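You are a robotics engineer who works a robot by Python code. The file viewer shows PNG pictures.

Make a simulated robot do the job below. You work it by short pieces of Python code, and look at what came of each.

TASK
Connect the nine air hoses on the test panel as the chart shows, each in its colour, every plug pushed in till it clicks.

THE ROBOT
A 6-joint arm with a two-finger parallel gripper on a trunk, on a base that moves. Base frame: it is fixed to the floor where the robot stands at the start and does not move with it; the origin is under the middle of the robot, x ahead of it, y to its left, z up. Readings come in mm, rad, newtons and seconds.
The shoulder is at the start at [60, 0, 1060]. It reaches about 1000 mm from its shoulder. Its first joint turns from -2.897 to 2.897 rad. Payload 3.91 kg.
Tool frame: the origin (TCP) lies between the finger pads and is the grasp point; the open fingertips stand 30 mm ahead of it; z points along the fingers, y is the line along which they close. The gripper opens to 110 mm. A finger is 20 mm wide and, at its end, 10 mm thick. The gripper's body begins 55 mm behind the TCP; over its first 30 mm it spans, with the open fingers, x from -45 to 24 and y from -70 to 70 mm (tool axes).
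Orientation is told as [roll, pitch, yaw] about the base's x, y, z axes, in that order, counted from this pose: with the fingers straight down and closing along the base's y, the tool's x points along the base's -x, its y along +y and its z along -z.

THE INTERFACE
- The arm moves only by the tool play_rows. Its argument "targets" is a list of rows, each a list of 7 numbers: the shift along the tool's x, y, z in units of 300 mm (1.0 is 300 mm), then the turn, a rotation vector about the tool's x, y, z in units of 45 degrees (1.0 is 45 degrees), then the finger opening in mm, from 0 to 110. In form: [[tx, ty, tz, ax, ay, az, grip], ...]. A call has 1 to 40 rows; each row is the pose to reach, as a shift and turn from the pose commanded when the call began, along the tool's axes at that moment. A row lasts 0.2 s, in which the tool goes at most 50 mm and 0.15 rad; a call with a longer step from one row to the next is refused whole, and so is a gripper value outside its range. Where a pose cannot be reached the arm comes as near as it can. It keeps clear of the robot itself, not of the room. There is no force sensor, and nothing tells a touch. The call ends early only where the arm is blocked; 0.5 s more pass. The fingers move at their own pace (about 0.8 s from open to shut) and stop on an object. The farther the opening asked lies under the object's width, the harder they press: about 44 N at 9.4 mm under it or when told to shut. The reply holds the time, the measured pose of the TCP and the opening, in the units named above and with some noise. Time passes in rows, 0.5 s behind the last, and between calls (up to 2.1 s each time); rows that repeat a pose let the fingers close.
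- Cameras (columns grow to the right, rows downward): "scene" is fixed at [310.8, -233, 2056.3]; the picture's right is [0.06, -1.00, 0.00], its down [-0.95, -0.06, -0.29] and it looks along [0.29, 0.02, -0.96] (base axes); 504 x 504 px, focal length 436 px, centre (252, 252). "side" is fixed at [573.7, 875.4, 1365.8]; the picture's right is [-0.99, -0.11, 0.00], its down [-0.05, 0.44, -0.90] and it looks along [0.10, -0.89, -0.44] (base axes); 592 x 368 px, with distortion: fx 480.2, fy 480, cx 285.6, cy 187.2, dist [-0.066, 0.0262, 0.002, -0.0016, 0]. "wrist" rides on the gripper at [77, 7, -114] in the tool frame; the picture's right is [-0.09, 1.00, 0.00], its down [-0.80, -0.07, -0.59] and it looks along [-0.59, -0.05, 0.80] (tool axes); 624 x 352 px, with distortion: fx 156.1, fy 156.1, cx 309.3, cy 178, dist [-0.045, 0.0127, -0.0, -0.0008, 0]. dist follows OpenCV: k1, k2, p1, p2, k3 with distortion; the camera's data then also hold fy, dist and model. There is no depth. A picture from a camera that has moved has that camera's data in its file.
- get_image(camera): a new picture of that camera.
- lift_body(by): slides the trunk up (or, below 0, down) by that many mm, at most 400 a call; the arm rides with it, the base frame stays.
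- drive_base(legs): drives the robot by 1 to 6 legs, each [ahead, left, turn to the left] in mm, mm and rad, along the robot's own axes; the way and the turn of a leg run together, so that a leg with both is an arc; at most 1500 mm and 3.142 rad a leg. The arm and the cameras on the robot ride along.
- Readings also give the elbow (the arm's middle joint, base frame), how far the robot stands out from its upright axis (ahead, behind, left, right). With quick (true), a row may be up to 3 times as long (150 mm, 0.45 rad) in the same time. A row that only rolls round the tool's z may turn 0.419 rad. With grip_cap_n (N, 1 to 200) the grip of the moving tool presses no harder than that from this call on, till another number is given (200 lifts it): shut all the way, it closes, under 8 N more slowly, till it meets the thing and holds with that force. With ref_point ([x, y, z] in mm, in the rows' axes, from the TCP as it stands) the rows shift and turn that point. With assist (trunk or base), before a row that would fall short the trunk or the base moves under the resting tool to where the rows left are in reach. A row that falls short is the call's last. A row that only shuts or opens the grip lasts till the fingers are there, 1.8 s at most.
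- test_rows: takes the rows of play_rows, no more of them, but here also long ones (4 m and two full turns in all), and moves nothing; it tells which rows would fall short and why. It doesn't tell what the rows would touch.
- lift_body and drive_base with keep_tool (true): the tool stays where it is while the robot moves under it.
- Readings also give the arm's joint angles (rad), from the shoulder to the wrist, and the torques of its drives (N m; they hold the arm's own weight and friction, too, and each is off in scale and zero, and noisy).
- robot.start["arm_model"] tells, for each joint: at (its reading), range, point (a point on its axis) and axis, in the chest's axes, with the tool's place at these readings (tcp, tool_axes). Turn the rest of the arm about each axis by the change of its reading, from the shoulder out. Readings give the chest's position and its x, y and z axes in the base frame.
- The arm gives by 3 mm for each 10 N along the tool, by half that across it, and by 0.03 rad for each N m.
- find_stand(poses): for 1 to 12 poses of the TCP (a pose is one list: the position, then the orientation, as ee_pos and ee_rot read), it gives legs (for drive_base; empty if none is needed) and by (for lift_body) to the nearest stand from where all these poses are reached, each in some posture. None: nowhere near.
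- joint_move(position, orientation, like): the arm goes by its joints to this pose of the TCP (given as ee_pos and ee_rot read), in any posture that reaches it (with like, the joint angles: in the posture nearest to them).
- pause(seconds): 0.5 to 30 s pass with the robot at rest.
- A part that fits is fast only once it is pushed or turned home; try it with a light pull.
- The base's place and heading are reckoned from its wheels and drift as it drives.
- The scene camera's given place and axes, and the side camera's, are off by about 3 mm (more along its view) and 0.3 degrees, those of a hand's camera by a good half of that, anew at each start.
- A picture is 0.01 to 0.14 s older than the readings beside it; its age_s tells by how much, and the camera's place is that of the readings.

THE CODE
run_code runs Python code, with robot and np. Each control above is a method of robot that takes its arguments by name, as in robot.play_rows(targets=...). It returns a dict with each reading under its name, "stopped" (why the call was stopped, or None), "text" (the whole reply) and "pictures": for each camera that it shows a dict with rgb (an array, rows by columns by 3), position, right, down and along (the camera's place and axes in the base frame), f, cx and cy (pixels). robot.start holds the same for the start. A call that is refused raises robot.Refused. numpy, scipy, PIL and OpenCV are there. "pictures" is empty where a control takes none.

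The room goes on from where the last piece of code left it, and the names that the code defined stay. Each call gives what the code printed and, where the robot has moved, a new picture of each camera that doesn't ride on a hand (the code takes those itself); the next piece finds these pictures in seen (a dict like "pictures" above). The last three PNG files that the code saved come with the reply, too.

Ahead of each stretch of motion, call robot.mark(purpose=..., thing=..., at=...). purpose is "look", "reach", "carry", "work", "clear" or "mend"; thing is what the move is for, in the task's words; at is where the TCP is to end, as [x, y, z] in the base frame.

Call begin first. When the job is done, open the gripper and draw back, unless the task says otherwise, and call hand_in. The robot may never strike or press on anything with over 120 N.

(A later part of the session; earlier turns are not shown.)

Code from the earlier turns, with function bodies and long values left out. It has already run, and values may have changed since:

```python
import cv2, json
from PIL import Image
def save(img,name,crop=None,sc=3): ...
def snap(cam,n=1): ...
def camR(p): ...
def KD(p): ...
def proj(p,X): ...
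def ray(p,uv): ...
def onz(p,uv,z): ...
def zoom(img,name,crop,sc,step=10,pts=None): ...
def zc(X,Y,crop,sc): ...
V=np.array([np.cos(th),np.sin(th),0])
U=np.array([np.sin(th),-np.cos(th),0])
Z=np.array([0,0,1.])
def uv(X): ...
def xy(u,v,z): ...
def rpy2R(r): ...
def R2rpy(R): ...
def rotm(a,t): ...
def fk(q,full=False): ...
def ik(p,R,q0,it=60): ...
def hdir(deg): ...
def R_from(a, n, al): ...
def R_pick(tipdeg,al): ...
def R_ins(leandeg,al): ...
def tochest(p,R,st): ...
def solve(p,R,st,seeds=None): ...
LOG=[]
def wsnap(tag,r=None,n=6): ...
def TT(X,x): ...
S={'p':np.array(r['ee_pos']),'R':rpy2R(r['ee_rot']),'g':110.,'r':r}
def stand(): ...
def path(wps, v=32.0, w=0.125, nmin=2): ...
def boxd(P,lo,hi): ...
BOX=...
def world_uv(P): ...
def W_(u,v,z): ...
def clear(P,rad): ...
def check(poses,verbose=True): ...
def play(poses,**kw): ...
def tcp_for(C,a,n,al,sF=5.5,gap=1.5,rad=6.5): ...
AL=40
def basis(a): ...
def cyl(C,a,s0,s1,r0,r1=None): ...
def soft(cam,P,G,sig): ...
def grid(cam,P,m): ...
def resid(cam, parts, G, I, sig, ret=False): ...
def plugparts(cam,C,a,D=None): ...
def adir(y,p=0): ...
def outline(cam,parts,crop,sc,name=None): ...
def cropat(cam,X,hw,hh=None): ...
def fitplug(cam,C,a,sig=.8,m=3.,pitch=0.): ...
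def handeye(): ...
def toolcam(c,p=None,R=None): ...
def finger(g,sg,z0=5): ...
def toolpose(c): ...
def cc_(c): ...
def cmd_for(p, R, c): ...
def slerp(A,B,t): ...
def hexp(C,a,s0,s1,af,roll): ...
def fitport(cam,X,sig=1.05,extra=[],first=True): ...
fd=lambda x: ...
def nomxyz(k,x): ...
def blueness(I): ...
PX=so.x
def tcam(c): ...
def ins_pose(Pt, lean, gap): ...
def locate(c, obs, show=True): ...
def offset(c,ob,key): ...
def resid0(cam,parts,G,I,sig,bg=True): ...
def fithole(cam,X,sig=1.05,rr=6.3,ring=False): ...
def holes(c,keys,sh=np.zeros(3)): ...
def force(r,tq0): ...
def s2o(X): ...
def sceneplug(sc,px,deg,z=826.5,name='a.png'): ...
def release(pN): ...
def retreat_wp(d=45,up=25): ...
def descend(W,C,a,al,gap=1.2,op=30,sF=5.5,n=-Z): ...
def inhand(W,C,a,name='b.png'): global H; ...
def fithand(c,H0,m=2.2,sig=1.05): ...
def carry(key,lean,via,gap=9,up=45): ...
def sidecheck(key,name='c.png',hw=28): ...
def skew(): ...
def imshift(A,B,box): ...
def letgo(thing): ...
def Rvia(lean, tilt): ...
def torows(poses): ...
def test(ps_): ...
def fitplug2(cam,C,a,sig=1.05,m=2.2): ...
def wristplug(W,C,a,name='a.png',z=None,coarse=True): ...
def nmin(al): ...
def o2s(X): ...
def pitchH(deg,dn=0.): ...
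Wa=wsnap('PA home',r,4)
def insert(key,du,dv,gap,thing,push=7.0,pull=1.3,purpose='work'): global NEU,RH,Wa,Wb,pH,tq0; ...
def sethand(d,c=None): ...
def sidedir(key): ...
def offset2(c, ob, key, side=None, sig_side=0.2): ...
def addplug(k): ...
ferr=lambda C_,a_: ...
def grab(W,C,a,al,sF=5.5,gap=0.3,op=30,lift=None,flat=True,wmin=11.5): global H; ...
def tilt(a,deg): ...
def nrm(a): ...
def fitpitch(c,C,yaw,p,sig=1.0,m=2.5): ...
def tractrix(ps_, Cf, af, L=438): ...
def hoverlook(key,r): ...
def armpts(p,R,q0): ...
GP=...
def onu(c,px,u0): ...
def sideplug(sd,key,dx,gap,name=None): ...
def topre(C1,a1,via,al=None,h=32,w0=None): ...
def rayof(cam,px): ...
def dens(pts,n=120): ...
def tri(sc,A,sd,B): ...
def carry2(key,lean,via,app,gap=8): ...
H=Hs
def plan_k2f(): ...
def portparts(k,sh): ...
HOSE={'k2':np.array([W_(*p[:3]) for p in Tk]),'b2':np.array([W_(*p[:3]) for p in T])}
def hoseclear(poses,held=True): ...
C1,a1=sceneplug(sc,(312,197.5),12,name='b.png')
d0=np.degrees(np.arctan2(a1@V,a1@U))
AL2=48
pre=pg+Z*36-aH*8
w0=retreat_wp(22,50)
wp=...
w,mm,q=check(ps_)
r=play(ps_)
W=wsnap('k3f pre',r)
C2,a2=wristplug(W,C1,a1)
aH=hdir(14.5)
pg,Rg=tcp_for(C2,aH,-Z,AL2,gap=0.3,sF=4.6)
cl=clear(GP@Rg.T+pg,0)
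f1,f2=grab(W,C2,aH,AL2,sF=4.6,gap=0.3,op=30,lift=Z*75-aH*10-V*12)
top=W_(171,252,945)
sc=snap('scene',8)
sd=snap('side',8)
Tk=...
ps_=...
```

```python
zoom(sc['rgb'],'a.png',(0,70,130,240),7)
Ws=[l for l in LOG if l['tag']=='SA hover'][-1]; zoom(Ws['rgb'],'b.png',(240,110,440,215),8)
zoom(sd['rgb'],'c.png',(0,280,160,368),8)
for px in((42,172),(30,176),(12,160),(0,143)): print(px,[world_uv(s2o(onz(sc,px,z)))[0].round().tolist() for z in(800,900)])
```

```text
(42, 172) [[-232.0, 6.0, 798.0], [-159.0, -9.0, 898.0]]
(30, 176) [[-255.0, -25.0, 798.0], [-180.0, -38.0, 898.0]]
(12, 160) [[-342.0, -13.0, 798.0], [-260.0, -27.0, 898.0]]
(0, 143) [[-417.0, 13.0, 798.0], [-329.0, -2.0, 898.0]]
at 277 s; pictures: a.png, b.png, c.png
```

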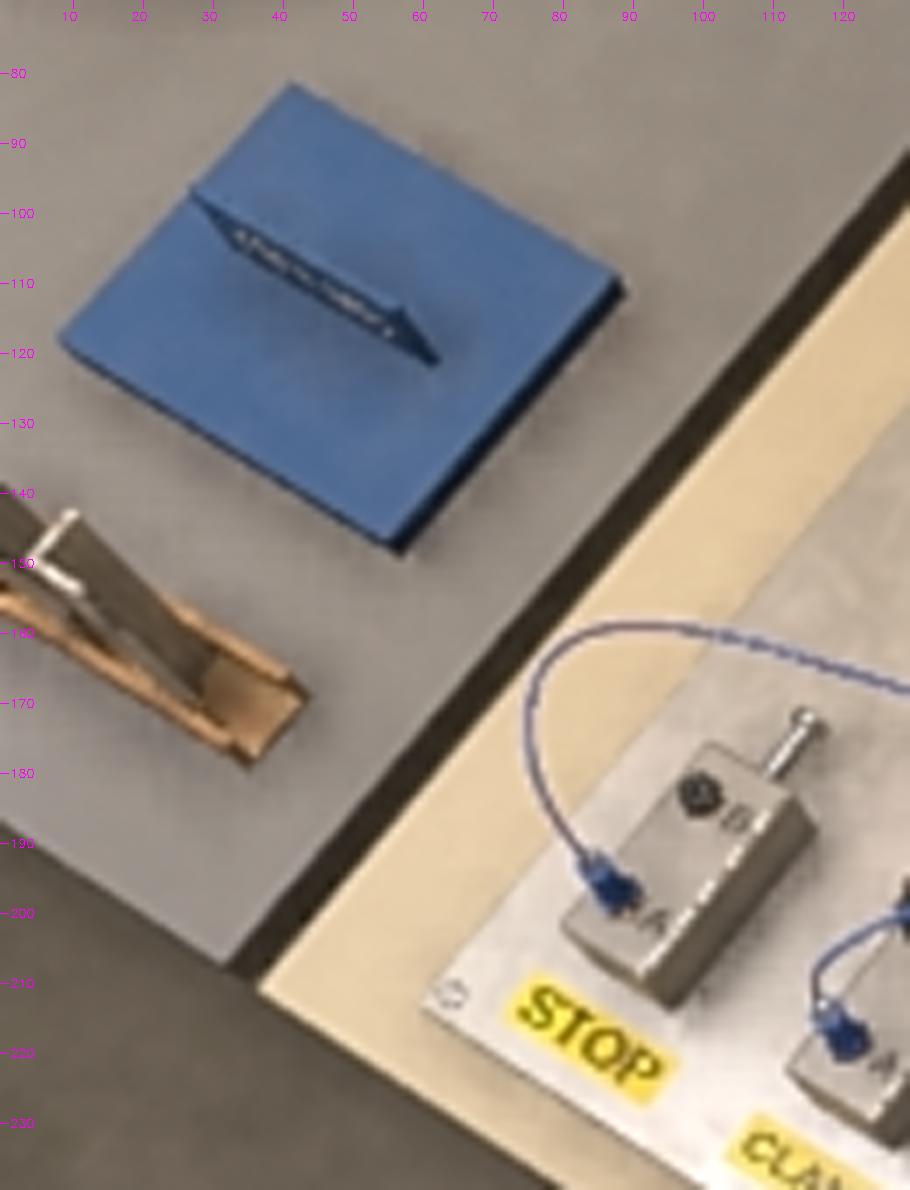

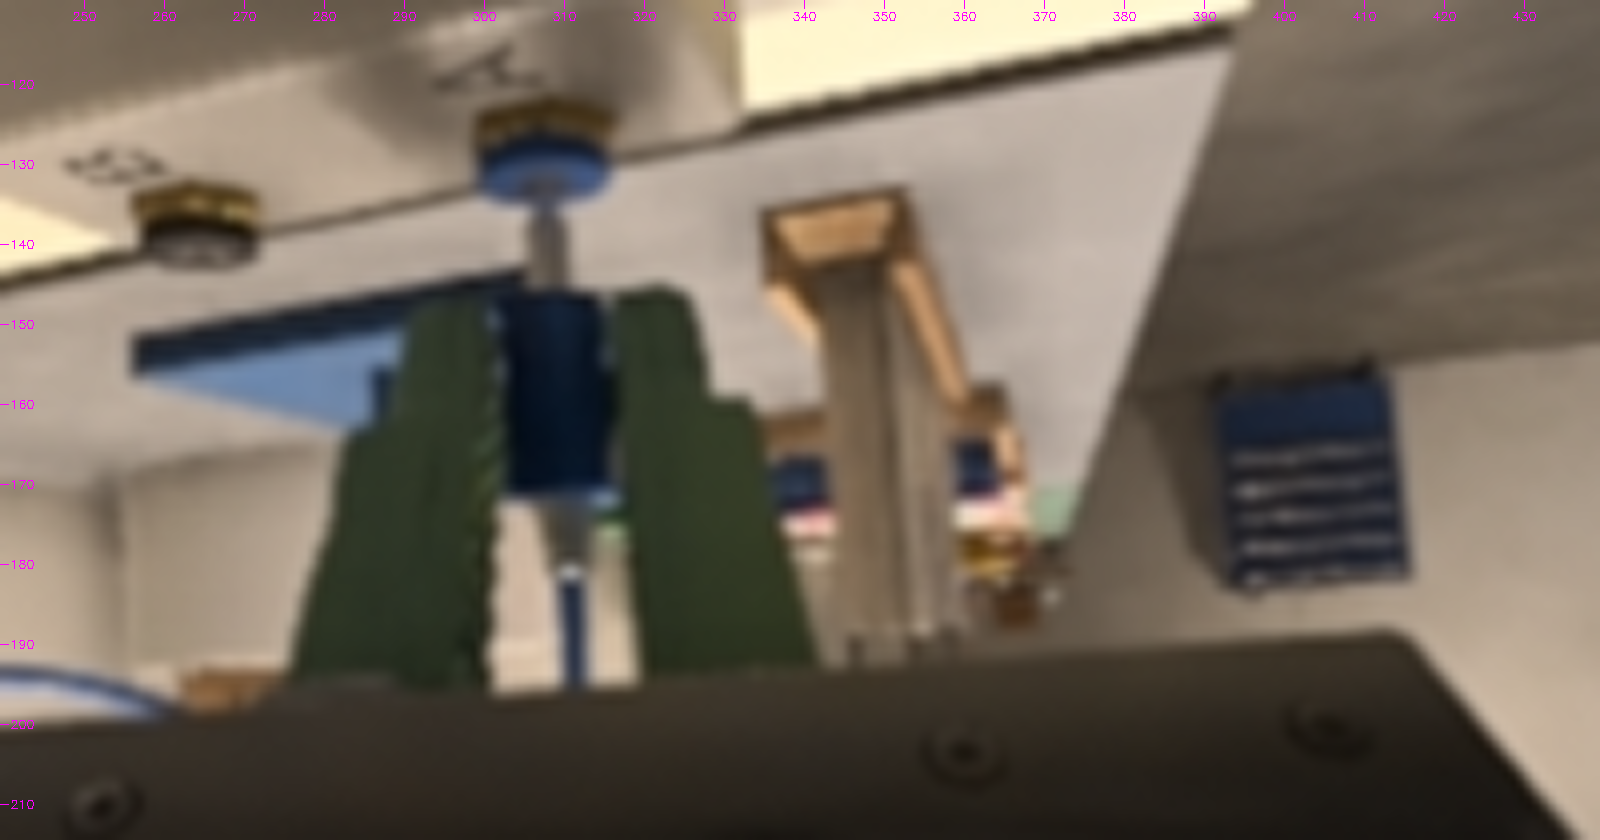

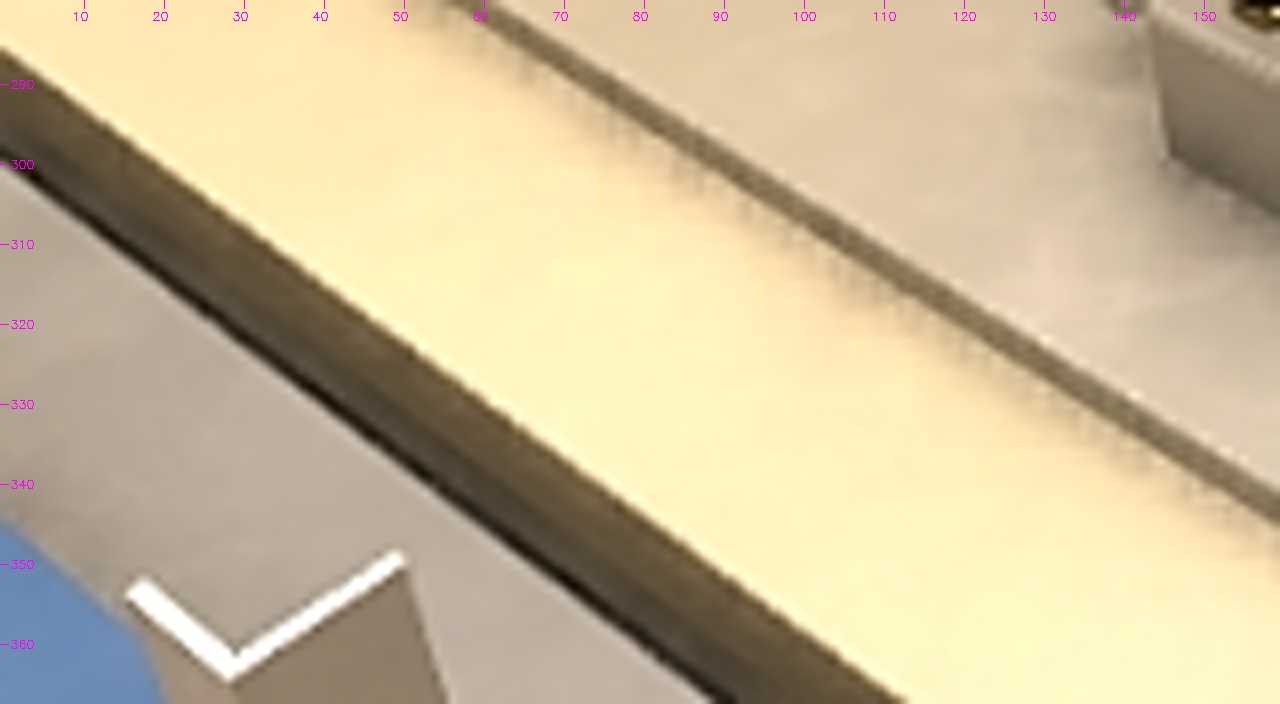

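```python
def tri1(pa,pb):
    ra,rb=rayof(sc,pa),rayof(sd,pb); oa,ob_=np.array(sc['position']),np.array(sd['position'])
    t=np.linalg.lstsq(np.stack([ra,-rb],1),ob_-oa,rcond=None)[0]; return world_uv(s2o(oa+ra*t[0]))[0].round(), np.linalg.norm(oa+ra*t[0]-ob_-rb*t[1]).round(1)
print(tri1((4.5,149),(28.5,363)),tri1((9.7,142.7),(16.5,353.3)),tri1((11.5,154),(49.5,349.3)))
BOX['post']=([-300,-35,0],[-245,25,935]); BOX['next']=([-900,-110,0],[-130,570,830])
for lean in(-160,-152):
    ps_,pi_,t=carry2('SB',lean,[(W_(495,330,1075),Rvia(4,20)),(W_(390,280,1195),Rvia(-35,-8)),(W_(180,195,1210),Rvia(-92,-26)),(W_(25,95,1075),Rvia(lean+16,-43))],[(6,3,45)])
    p,R=ins_pose(nomxyz('SB',PX),lean,-11); q,A=armpts(p,R,np.array([-1.06,1.3,0.7,-0.6,1.7,2.4])); print(lean,clear(GP@R.T+p,0),clear(A,55),world_uv(A[[0,7,8]]).round(),world_uv(p+R@[102,8,-123]))
```

```text
(array([-264.,  -18.,  945.]), np.float64(5.0)) (array([-264.,    6.,  946.]), np.float64(3.7)) (array([-236.,  -19.,  944.]), np.float64(3.3))
rows 35 clear (51.9, 'hand', 'pSA', 34) jointmargin 0.18 maxdq 0.20 min|q5| 1.19 q [-1.1   1.33  0.62 -0.59  1.8   2.37]
every row is in reach
-160 (np.float64(40.650303133025666), 'pSA') (np.float64(46.60957430776526), 'post') [[-181.  -57. 1010.]
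 [-168.   -2. 1043.]
 [-165.   14. 1053.]] [[-178.03    2.14  912.55]]
rows 34 clear (46.7, 'hand', 'pSA', 33) jointmargin 0.27 maxdq 0.21 min|q5| 1.19 q [-1.11  1.28  0.75 -0.64  1.67  2.32]
every row is in reach
-152 (np.float64(33.741562205261125), 'pSA') (np.float64(62.3546353649936), 'post') [[-165.  -79. 1009.]
 [-159.  -25. 1043.]
 [-157.   -8. 1054.]] [[-168.82  -21.64  912.55]]
at 277 s; pictures: scene, side
```

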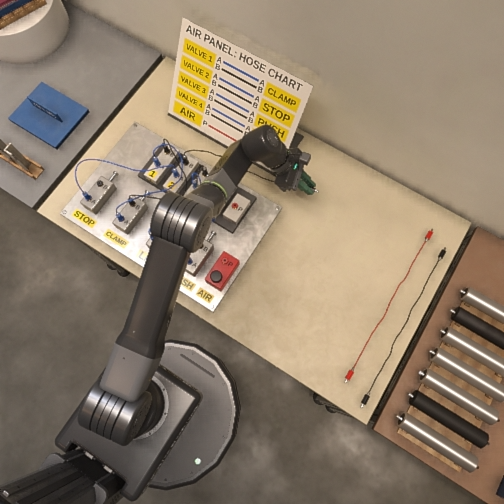

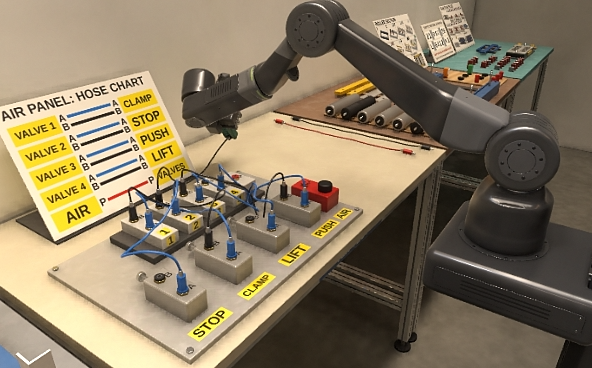

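```python
BOX['post']=([-272,-27,0],[-230,14,952]); lean=-152
ps_,pi_,t=carry2('SB',lean,[(W_(495,330,1075),Rvia(4,20)),(W_(390,280,1195),Rvia(-35,-8)),(W_(180,195,1205),Rvia(-92,-26)),(W_(30,92,1075),Rvia(lean+16,-43))],[(8,4,45)])
w,mm,q=check(ps_); assert 'every row' in t and w[0]>30 and mm>.1
robot.mark(purpose='carry',thing='black hose plug to STOP port B',at=pi_.round().tolist())
r=play(ps_); W,sd=hoverlook('SB',r); sc=snap('scene',8); zoom(sc['rgb'],'a.png',(0,100,230,260),6);
```

```text
rows 34 clear (46.7, 'hand', 'pSA', 33) jointmargin 0.27 maxdq 0.21 min|q5| 1.17 q [-1.11  1.28  0.75 -0.64  1.67  2.32]
every row is in reach
rows 34 clear (46.7, 'hand', 'pSA', 33) jointmargin 0.27 maxdq 0.21 min|q5| 1.17 q [-1.11  1.28  0.75 -0.64  1.67  2.32]
t 284.2 stop None err [-0.33  0.16 -0.87] mrad [-1.  4. -3.] grip 13.8 chest z 1059.5
at 285 s; pictures: scene, side, b.png, c.png, a.png
```

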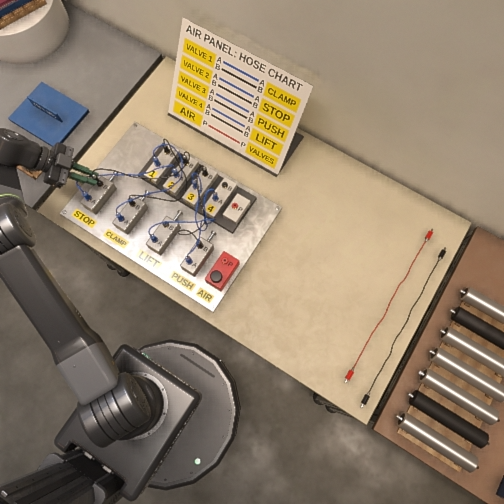

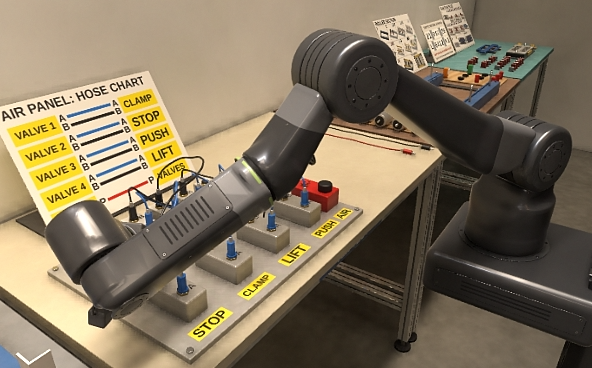

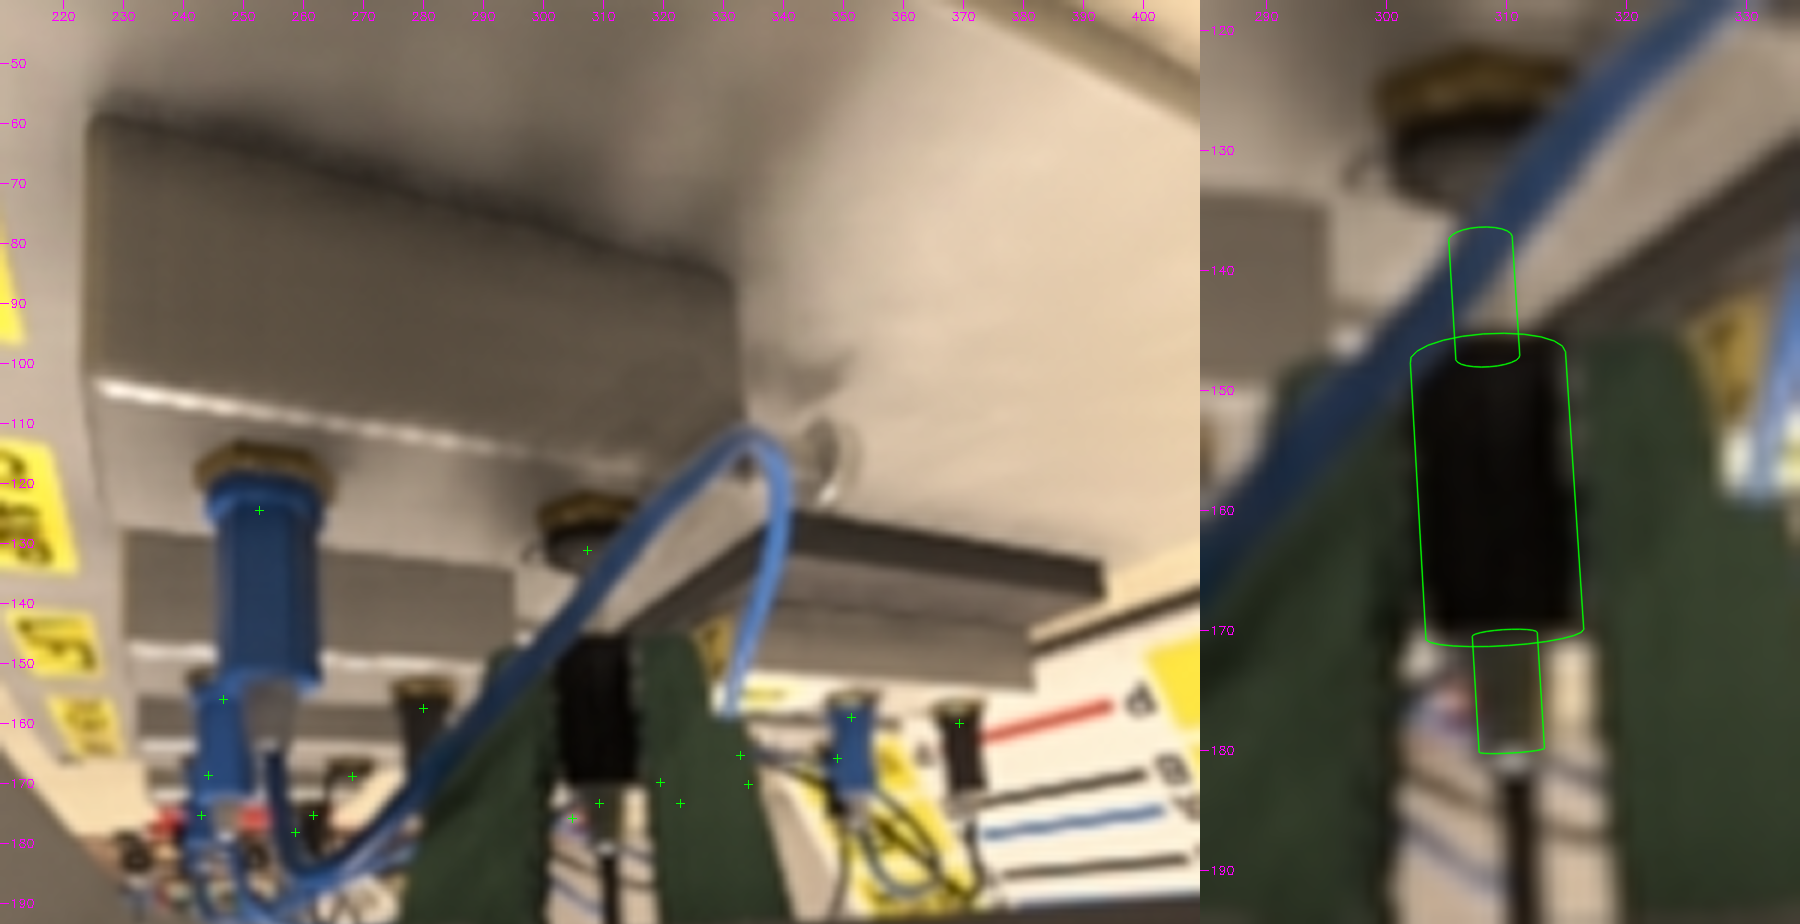

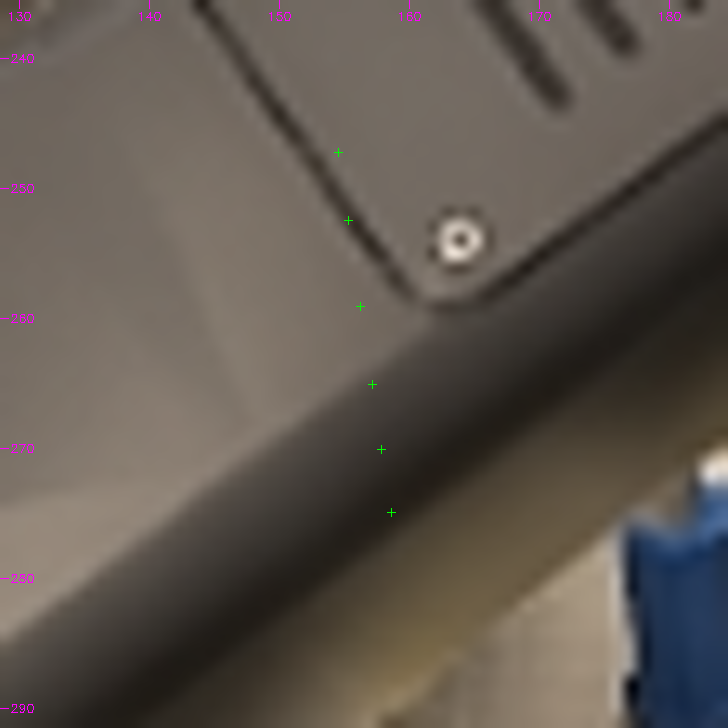

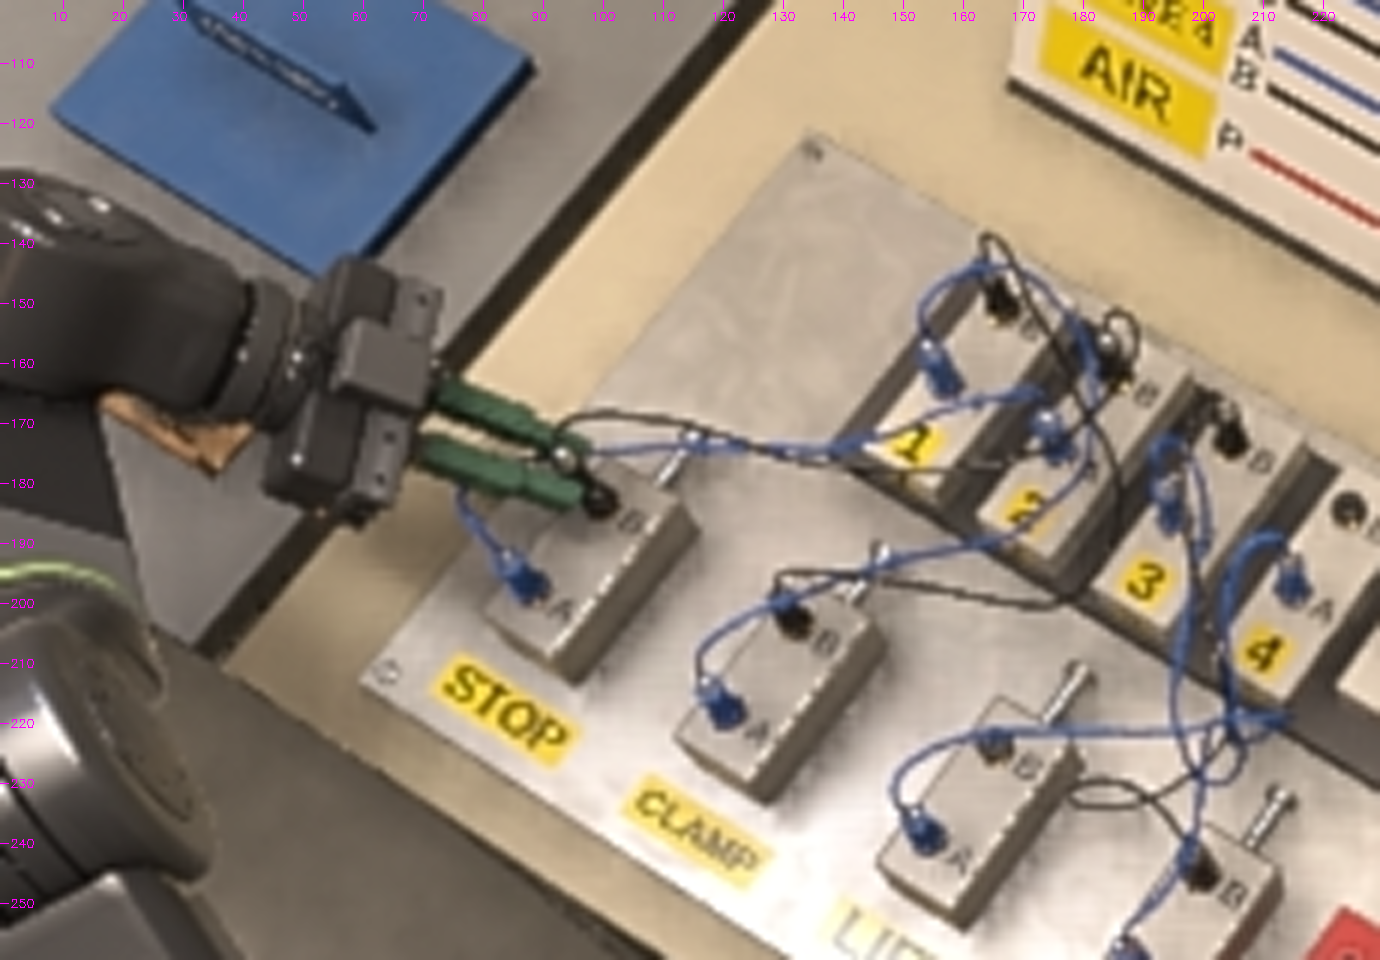

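```python
W=wsnap('SB hover',S['r'],16)
zoom(cv2.convertScaleAbs(W['rgb'],alpha=1.8),'a.png',(236,108,330,150),16)
ob={'SB':((308.0,132.2),.35),'SA':((253.6,125.0),.5),'CB':((279.8,158.0),.6),'1A':((351.4,159.2),.6),'1B':((369.3,160.5),.6)}
d=offset2(W,ob,'SB')
```

```text
x [ 0.58 -0.51  0.82 -0.73  1.21  1.42  0.  ] res [-0.3 -0.6 -0.3  0.9  0.9 -0.2  0.2  0.4  0.2 -0.1] 0.0
port - tip: u 0.20 v 0.46 z -6.09  side px -0.07
at 285 s; pictures: a.png
```

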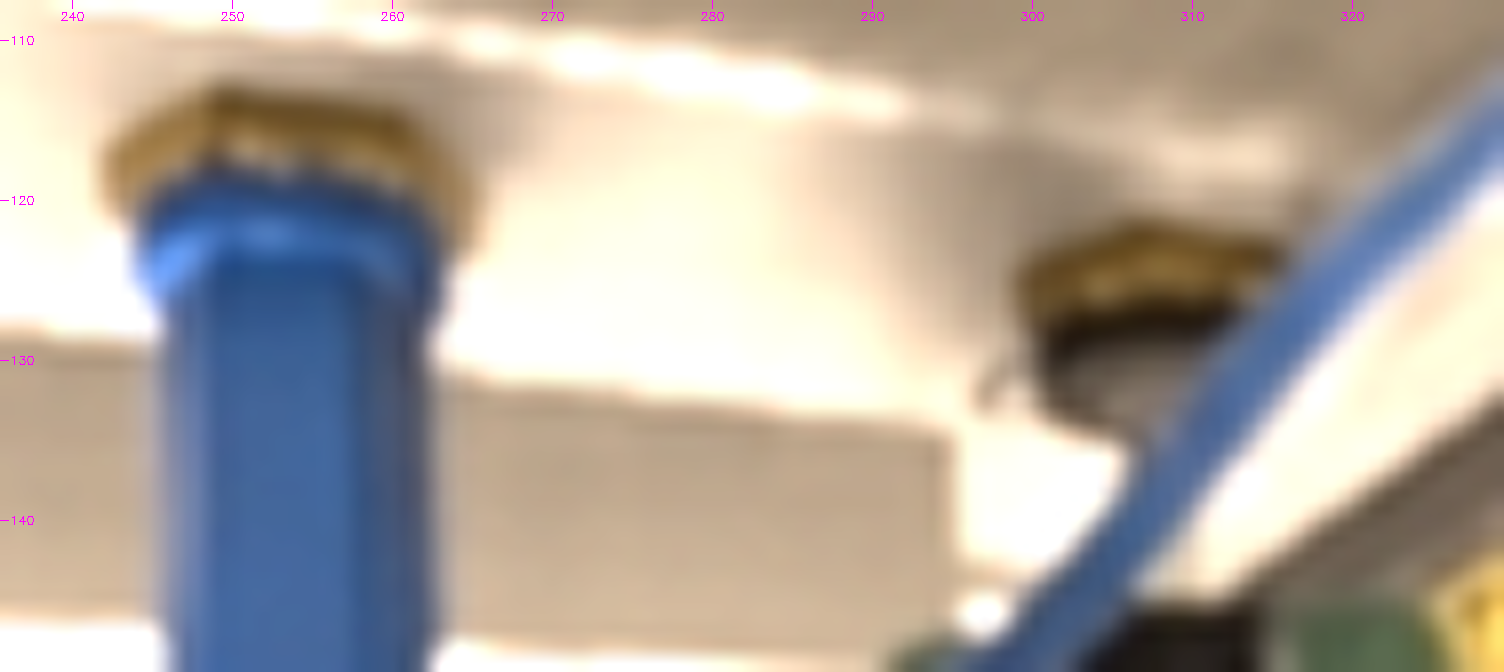

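```python
ok=insert('SB',0.5,0.55,5.5,'black hose plug in STOP port B',push=7.2,pull=2.6); print(ok)
Image.fromarray(np.hstack([zoom(cv2.convertScaleAbs(l['rgb'],alpha=2.0),None,(280,118,340,190),11) for l in(Wa,LOG[-1])])).save('a.png')
sc=snap('scene',8); C1,a1=sceneplug(sc,(349,375),-90,name='b.png'); Cfar,afar=sceneplug(sc,(428.5,234.5),92,name='c.png')
```

```text
t 285.4 stop None err [-0.67 -0.04  2.03] mrad [-2.  0.  0.] grip 13.8 chest z 1059.6
entering 7.8 N give 2.9
t 286.2 stop None err [-0.67  0.36  7.13] mrad [-10.  -3.  -2.] grip 13.8 chest z 1059.5
push 25.9 N give 8.0 [-0.67, -26.23, -0.06, -5.11, 1.79, -1.6, 0.0]
t 286.8 stop None err [-0.47 -0.04 -3.01] mrad [ 1.  2. -1.] grip 13.8 chest z 1059.8
pull -3.2 N give -2.1 [-1.25, -44.48, -0.08, -9.87, -1.32, 1.21, -0.05] port shift px (0.12, 0.0, 0.96)
True
scene plug uv [895.51 -23.01 826.5 ] dir -89.3 e 9.4
scene plug uv [903.76 455.64 826.5 ] dir 89.5 e 8.1
at 287 s; pictures: scene, side, a.png, b.png, c.png
```

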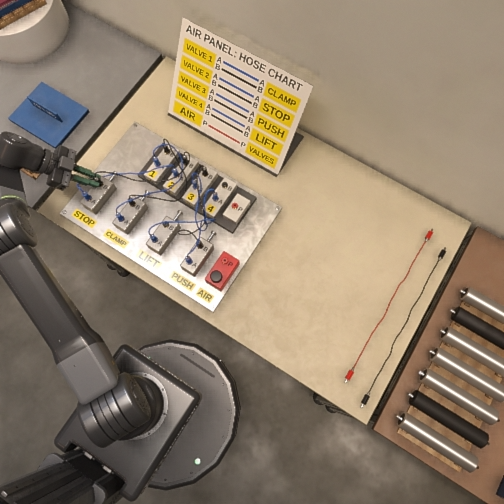

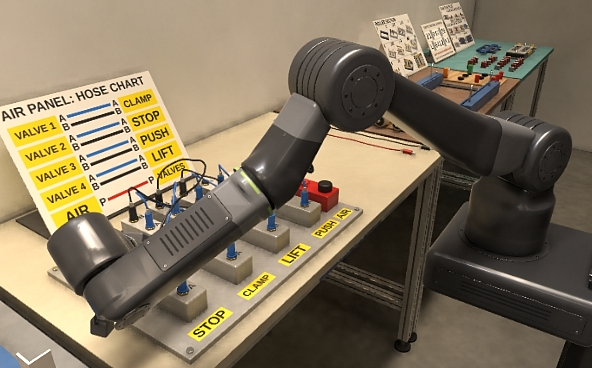

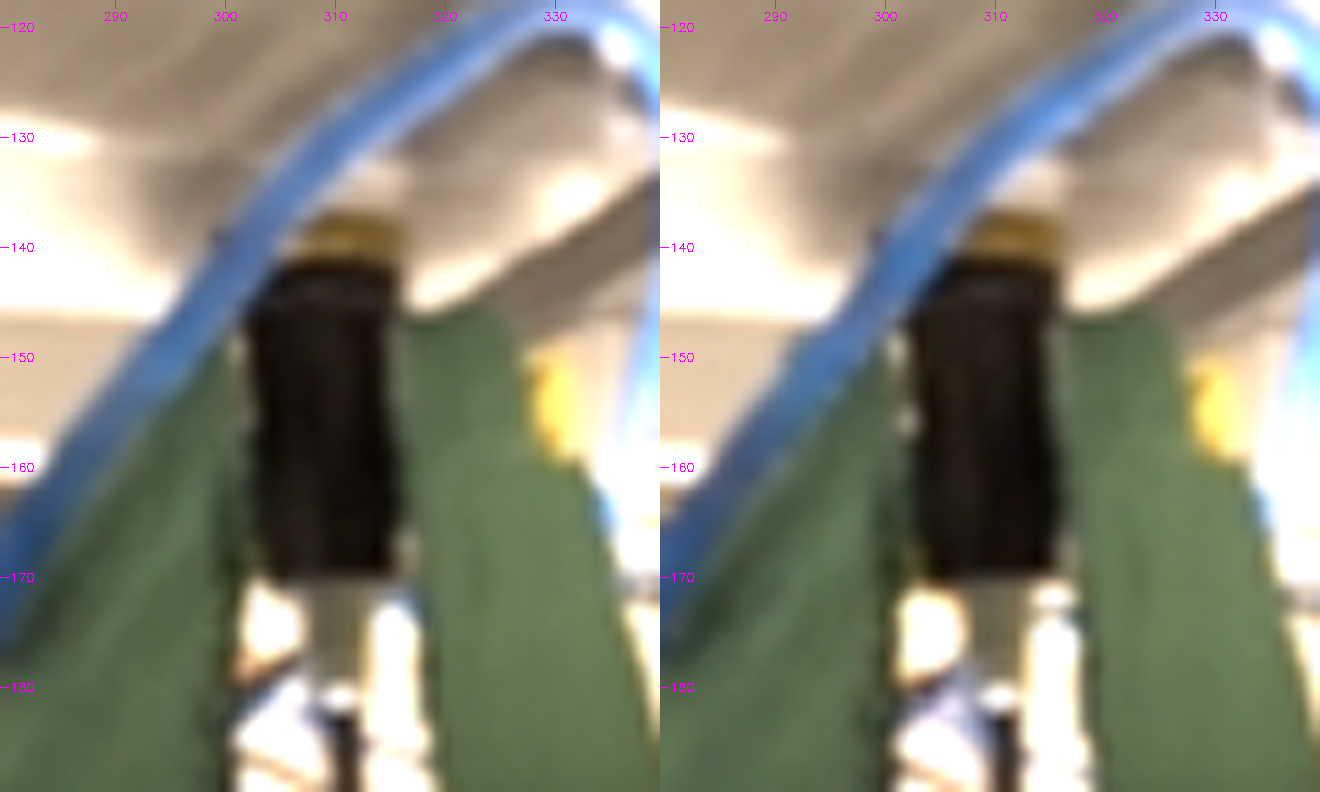

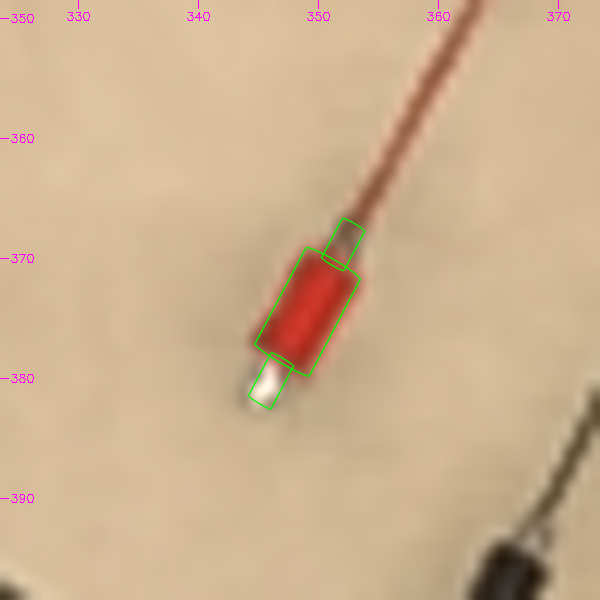

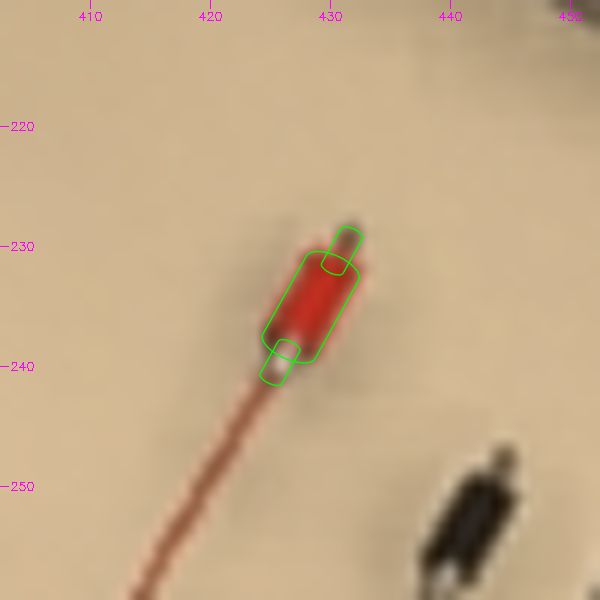

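```python
addplug('SB')
letgo('black hose plug in STOP port B')
pg,Rg=tcp_for(C1,a1,-Z,AL,gap=0.3); pre=pg+Z*32-a1*10; R1=S['R']; w0=retreat_wp(22,52)
ps_=path([w0,(W_(40,5,1075),slerp(R1,Rg,.14),30.),(W_(470,-10,1090),slerp(R1,Rg,.6),30.),(pre+Z*50-U*20,slerp(R1,Rg,.97),30.),(pre,Rg,30.)],v=38)
w,mm,q=check(ps_); hoseclear(ps_,False); assert test(ps_) and w[0]>20
robot.mark(purpose='reach',thing='near plug of the red hose',at=pg.round().tolist())
r=play(ps_); W=wsnap('rn pre',r); C2,a2=wristplug(W,C1,a1)
sd=snap('side',8); zoom(sd['rgb'],'c.png',(100,130,330,310),6); sc=snap('scene',8); zoom(sc['rgb'],'b.png',(60,120,260,280),7);
```

```text
t 287.8 stop None err [-0.07 -0.34 -1.41] mrad [ 2.  4. -3.] grip 32.0 chest z 1060.2
rows 32 clear (45.9, 'hand', 'post', 1) jointmargin 0.23 maxdq 0.15 min|q5| 1.35 q [ 0.59  1.32  0.8  -0.46  1.78 -0.51]
('k2', 'hand') (114, 8, [167.0, 73.0, 959.0])
('k2', 'arm') (221, 0, [124.0, 59.0, 938.0])
('b2', 'hand') (99, 7, [122.0, 24.0, 950.0])
('b2', 'arm') (207, 0, [119.0, 17.0, 946.0])
('b3', 'hand') (1, 1, [-28.0, 20.0, 953.0])
('b3', 'arm') (66, 0, [-42.0, 38.0, 956.0])
every row is in reach
t 295.3 stop None err [ 0.13  0.   -0.54] mrad [-0.  4. -3.] grip 30.1 chest z 1059.3
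wrist plug [895.23 -23.31 824.4 ] moved [-1.43  3.59  0.  ] dir -90.6 (was -89.1) e 14.9
cam-cmd [-0.55  0.68 -0.67] ee-cmd [ 0.13  0.   -0.54]
at 295 s; pictures: scene, side, a.png, c.png, b.png
```

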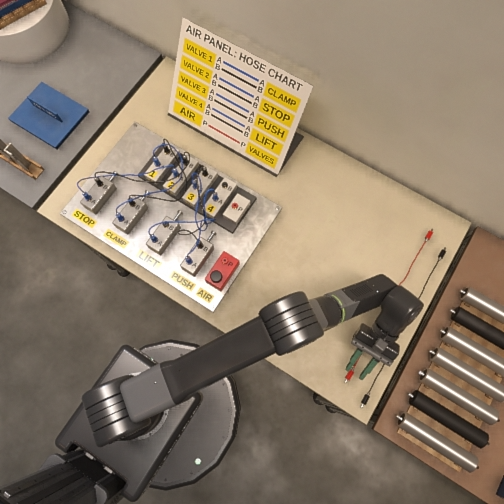

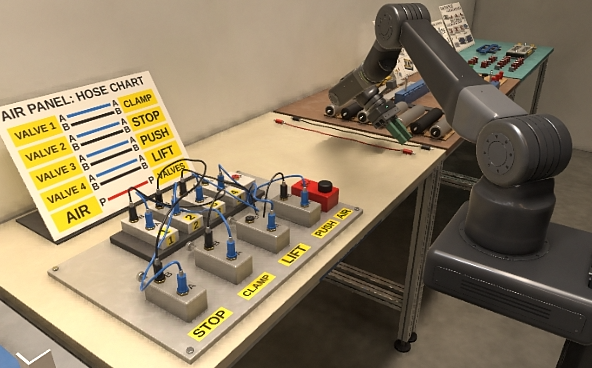

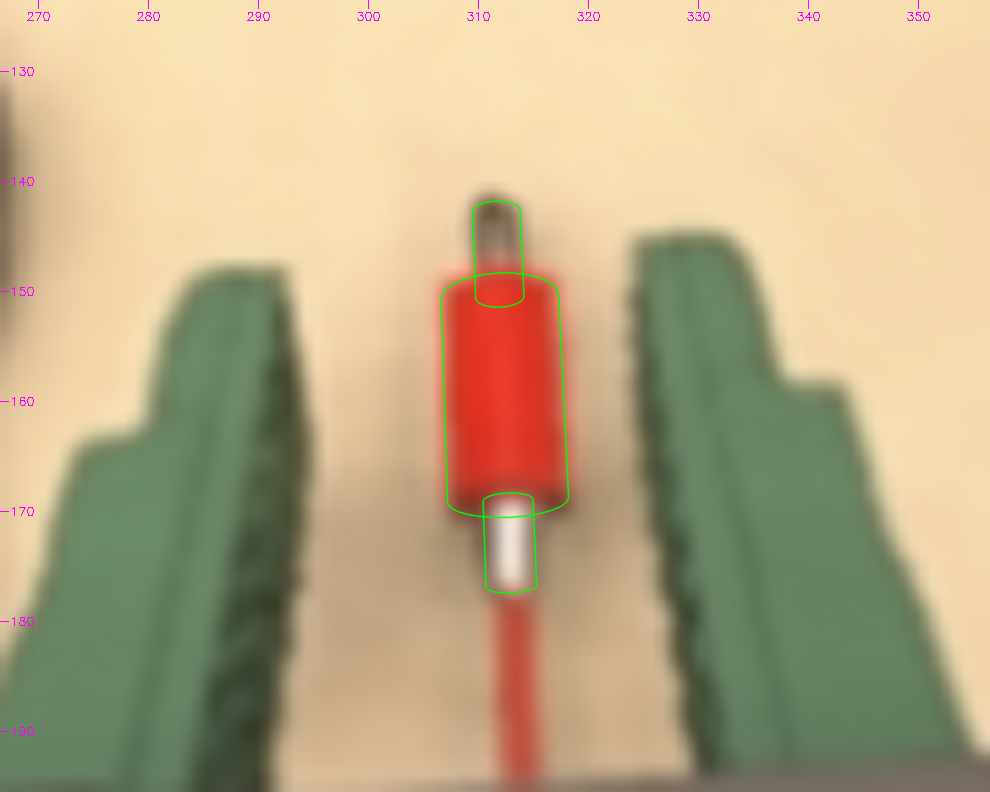

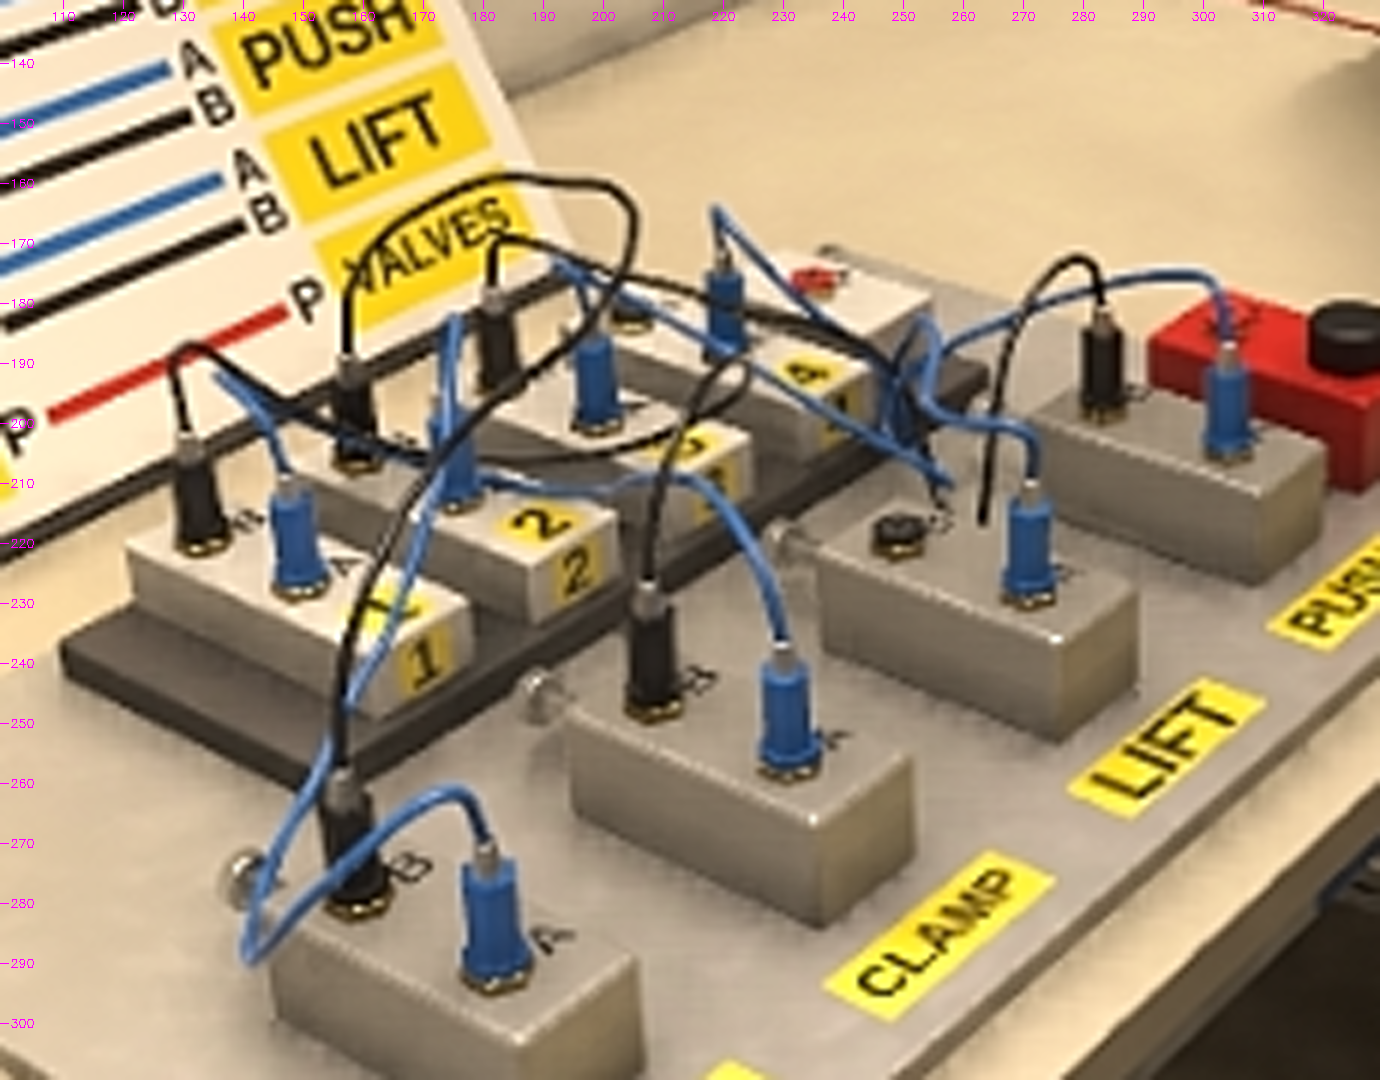

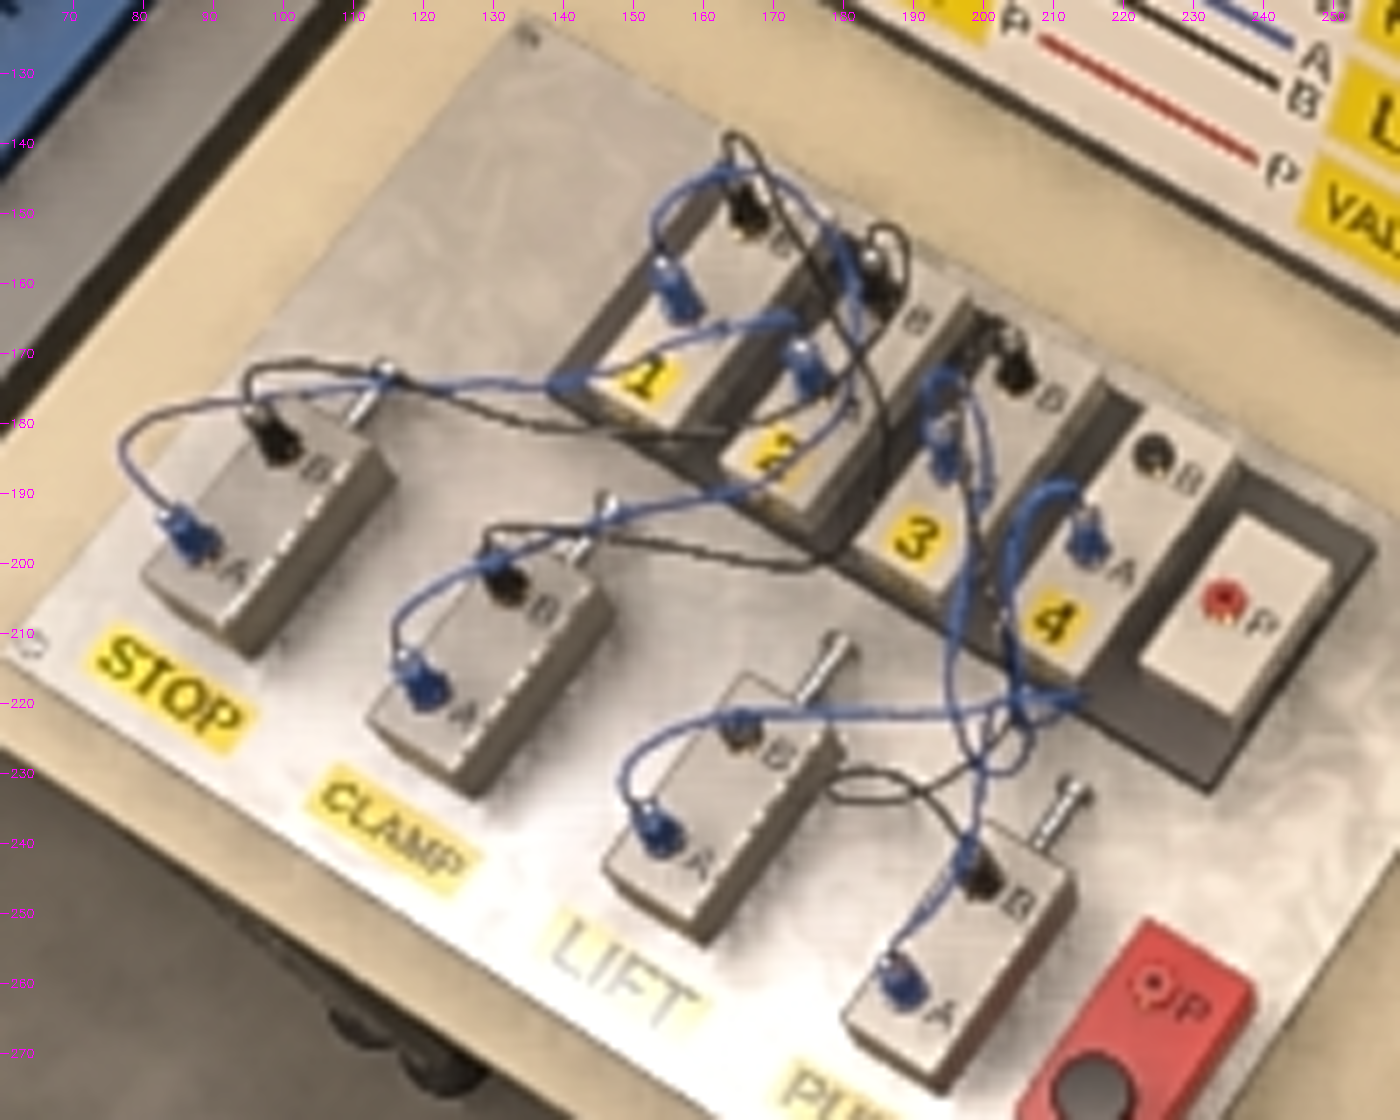

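```python
f1,f2=grab(W,C2,hdir(-90),AL,sF=5.5,gap=0.3,op=30,lift=Z*60-V*4-U*6)
H0={k:v.copy() for k,v in H.items()}; sethand((f1+f2)/2); print(world_uv(S['p'])); H['C']=H['C']-H['a']*0.6
sc=snap('scene',8); Cfar,afar=sceneplug(sc,(426.5,238),90,name=None)
ps_,pi_,t=carry2('VP',-35,[(W_(770,30,985),0.3),(W_(540,150,1010),0.8)],[(0,0,42)])
print(tractrix(ps_,Cfar,afar,L=420).round()[::3],tractrix(ps_,Cfar,afar,L=420).round()[-1]); print(len(ps_))
p,R=ins_pose(nomxyz('VP',PX),-35,-11); print(clear(GP@R.T+p,0))
```

```text
rows 3 clear (29.8, 'hand', 'table', 2) jointmargin 0.27 maxdq 0.05 min|q5| 1.71 q [ 0.59  1.34  0.85 -0.44  1.71 -0.48]
t 296.2 stop None err [ 0.07 -1.05 -1.17] mrad [ 1.  6. -2.] grip 30.1 chest z 1059.3
t 297.0 stop None err [-0.93  0.35  0.03] mrad [ 3.  5. -1.] grip 13.8 chest z 1059.3
n raw 21.0 min 19.6 s 17.5 [0.07, -41.16, -0.05, -7.86, -1.13, 0.64, -0.02]
t 298.1 stop None err [ 0.48 -1.94 -0.17] mrad [2. 6. 1.] grip 13.8 chest z 1059.3
tip fit closed (array([-0.16, -0.1 ]), np.float64(12.444221558117555)) lifted (array([-0.12, -0.12]), np.float64(13.256772662188448))
tip y -0.34 rear y 0.29 skew -0.8 deg {'a': array([ 0.64, -0.01,  0.77]), 'C': array([-5.  , -0.05, 26.83])}
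[[889.61  -9.   905.57]]
scene plug uv [903.57 444.23 826.5 ] dir 89.7 e 8.3
rows 21 clear (62.7, 'hand', 'pPB', 20) jointmargin 0.28 maxdq 0.18 min|q5| 0.72 q [-0.01  0.84  1.38  0.93  0.72 -1.61]
every row is in reach
[[904. 434.  89.   2.]
 [904. 433.  89.  -0.]
 [902. 423.  82.  -0.]
 [892. 400.  64.  -1.]
 [858. 363.  42.  -2.]
 [802. 329.  26.  -2.]
 [759. 312.  19.  -1.]] [759. 312.  19.  14.]
21
(np.float64(56.79593012251644), 'pPB')
at 298 s; pictures: scene, side, a.png
```

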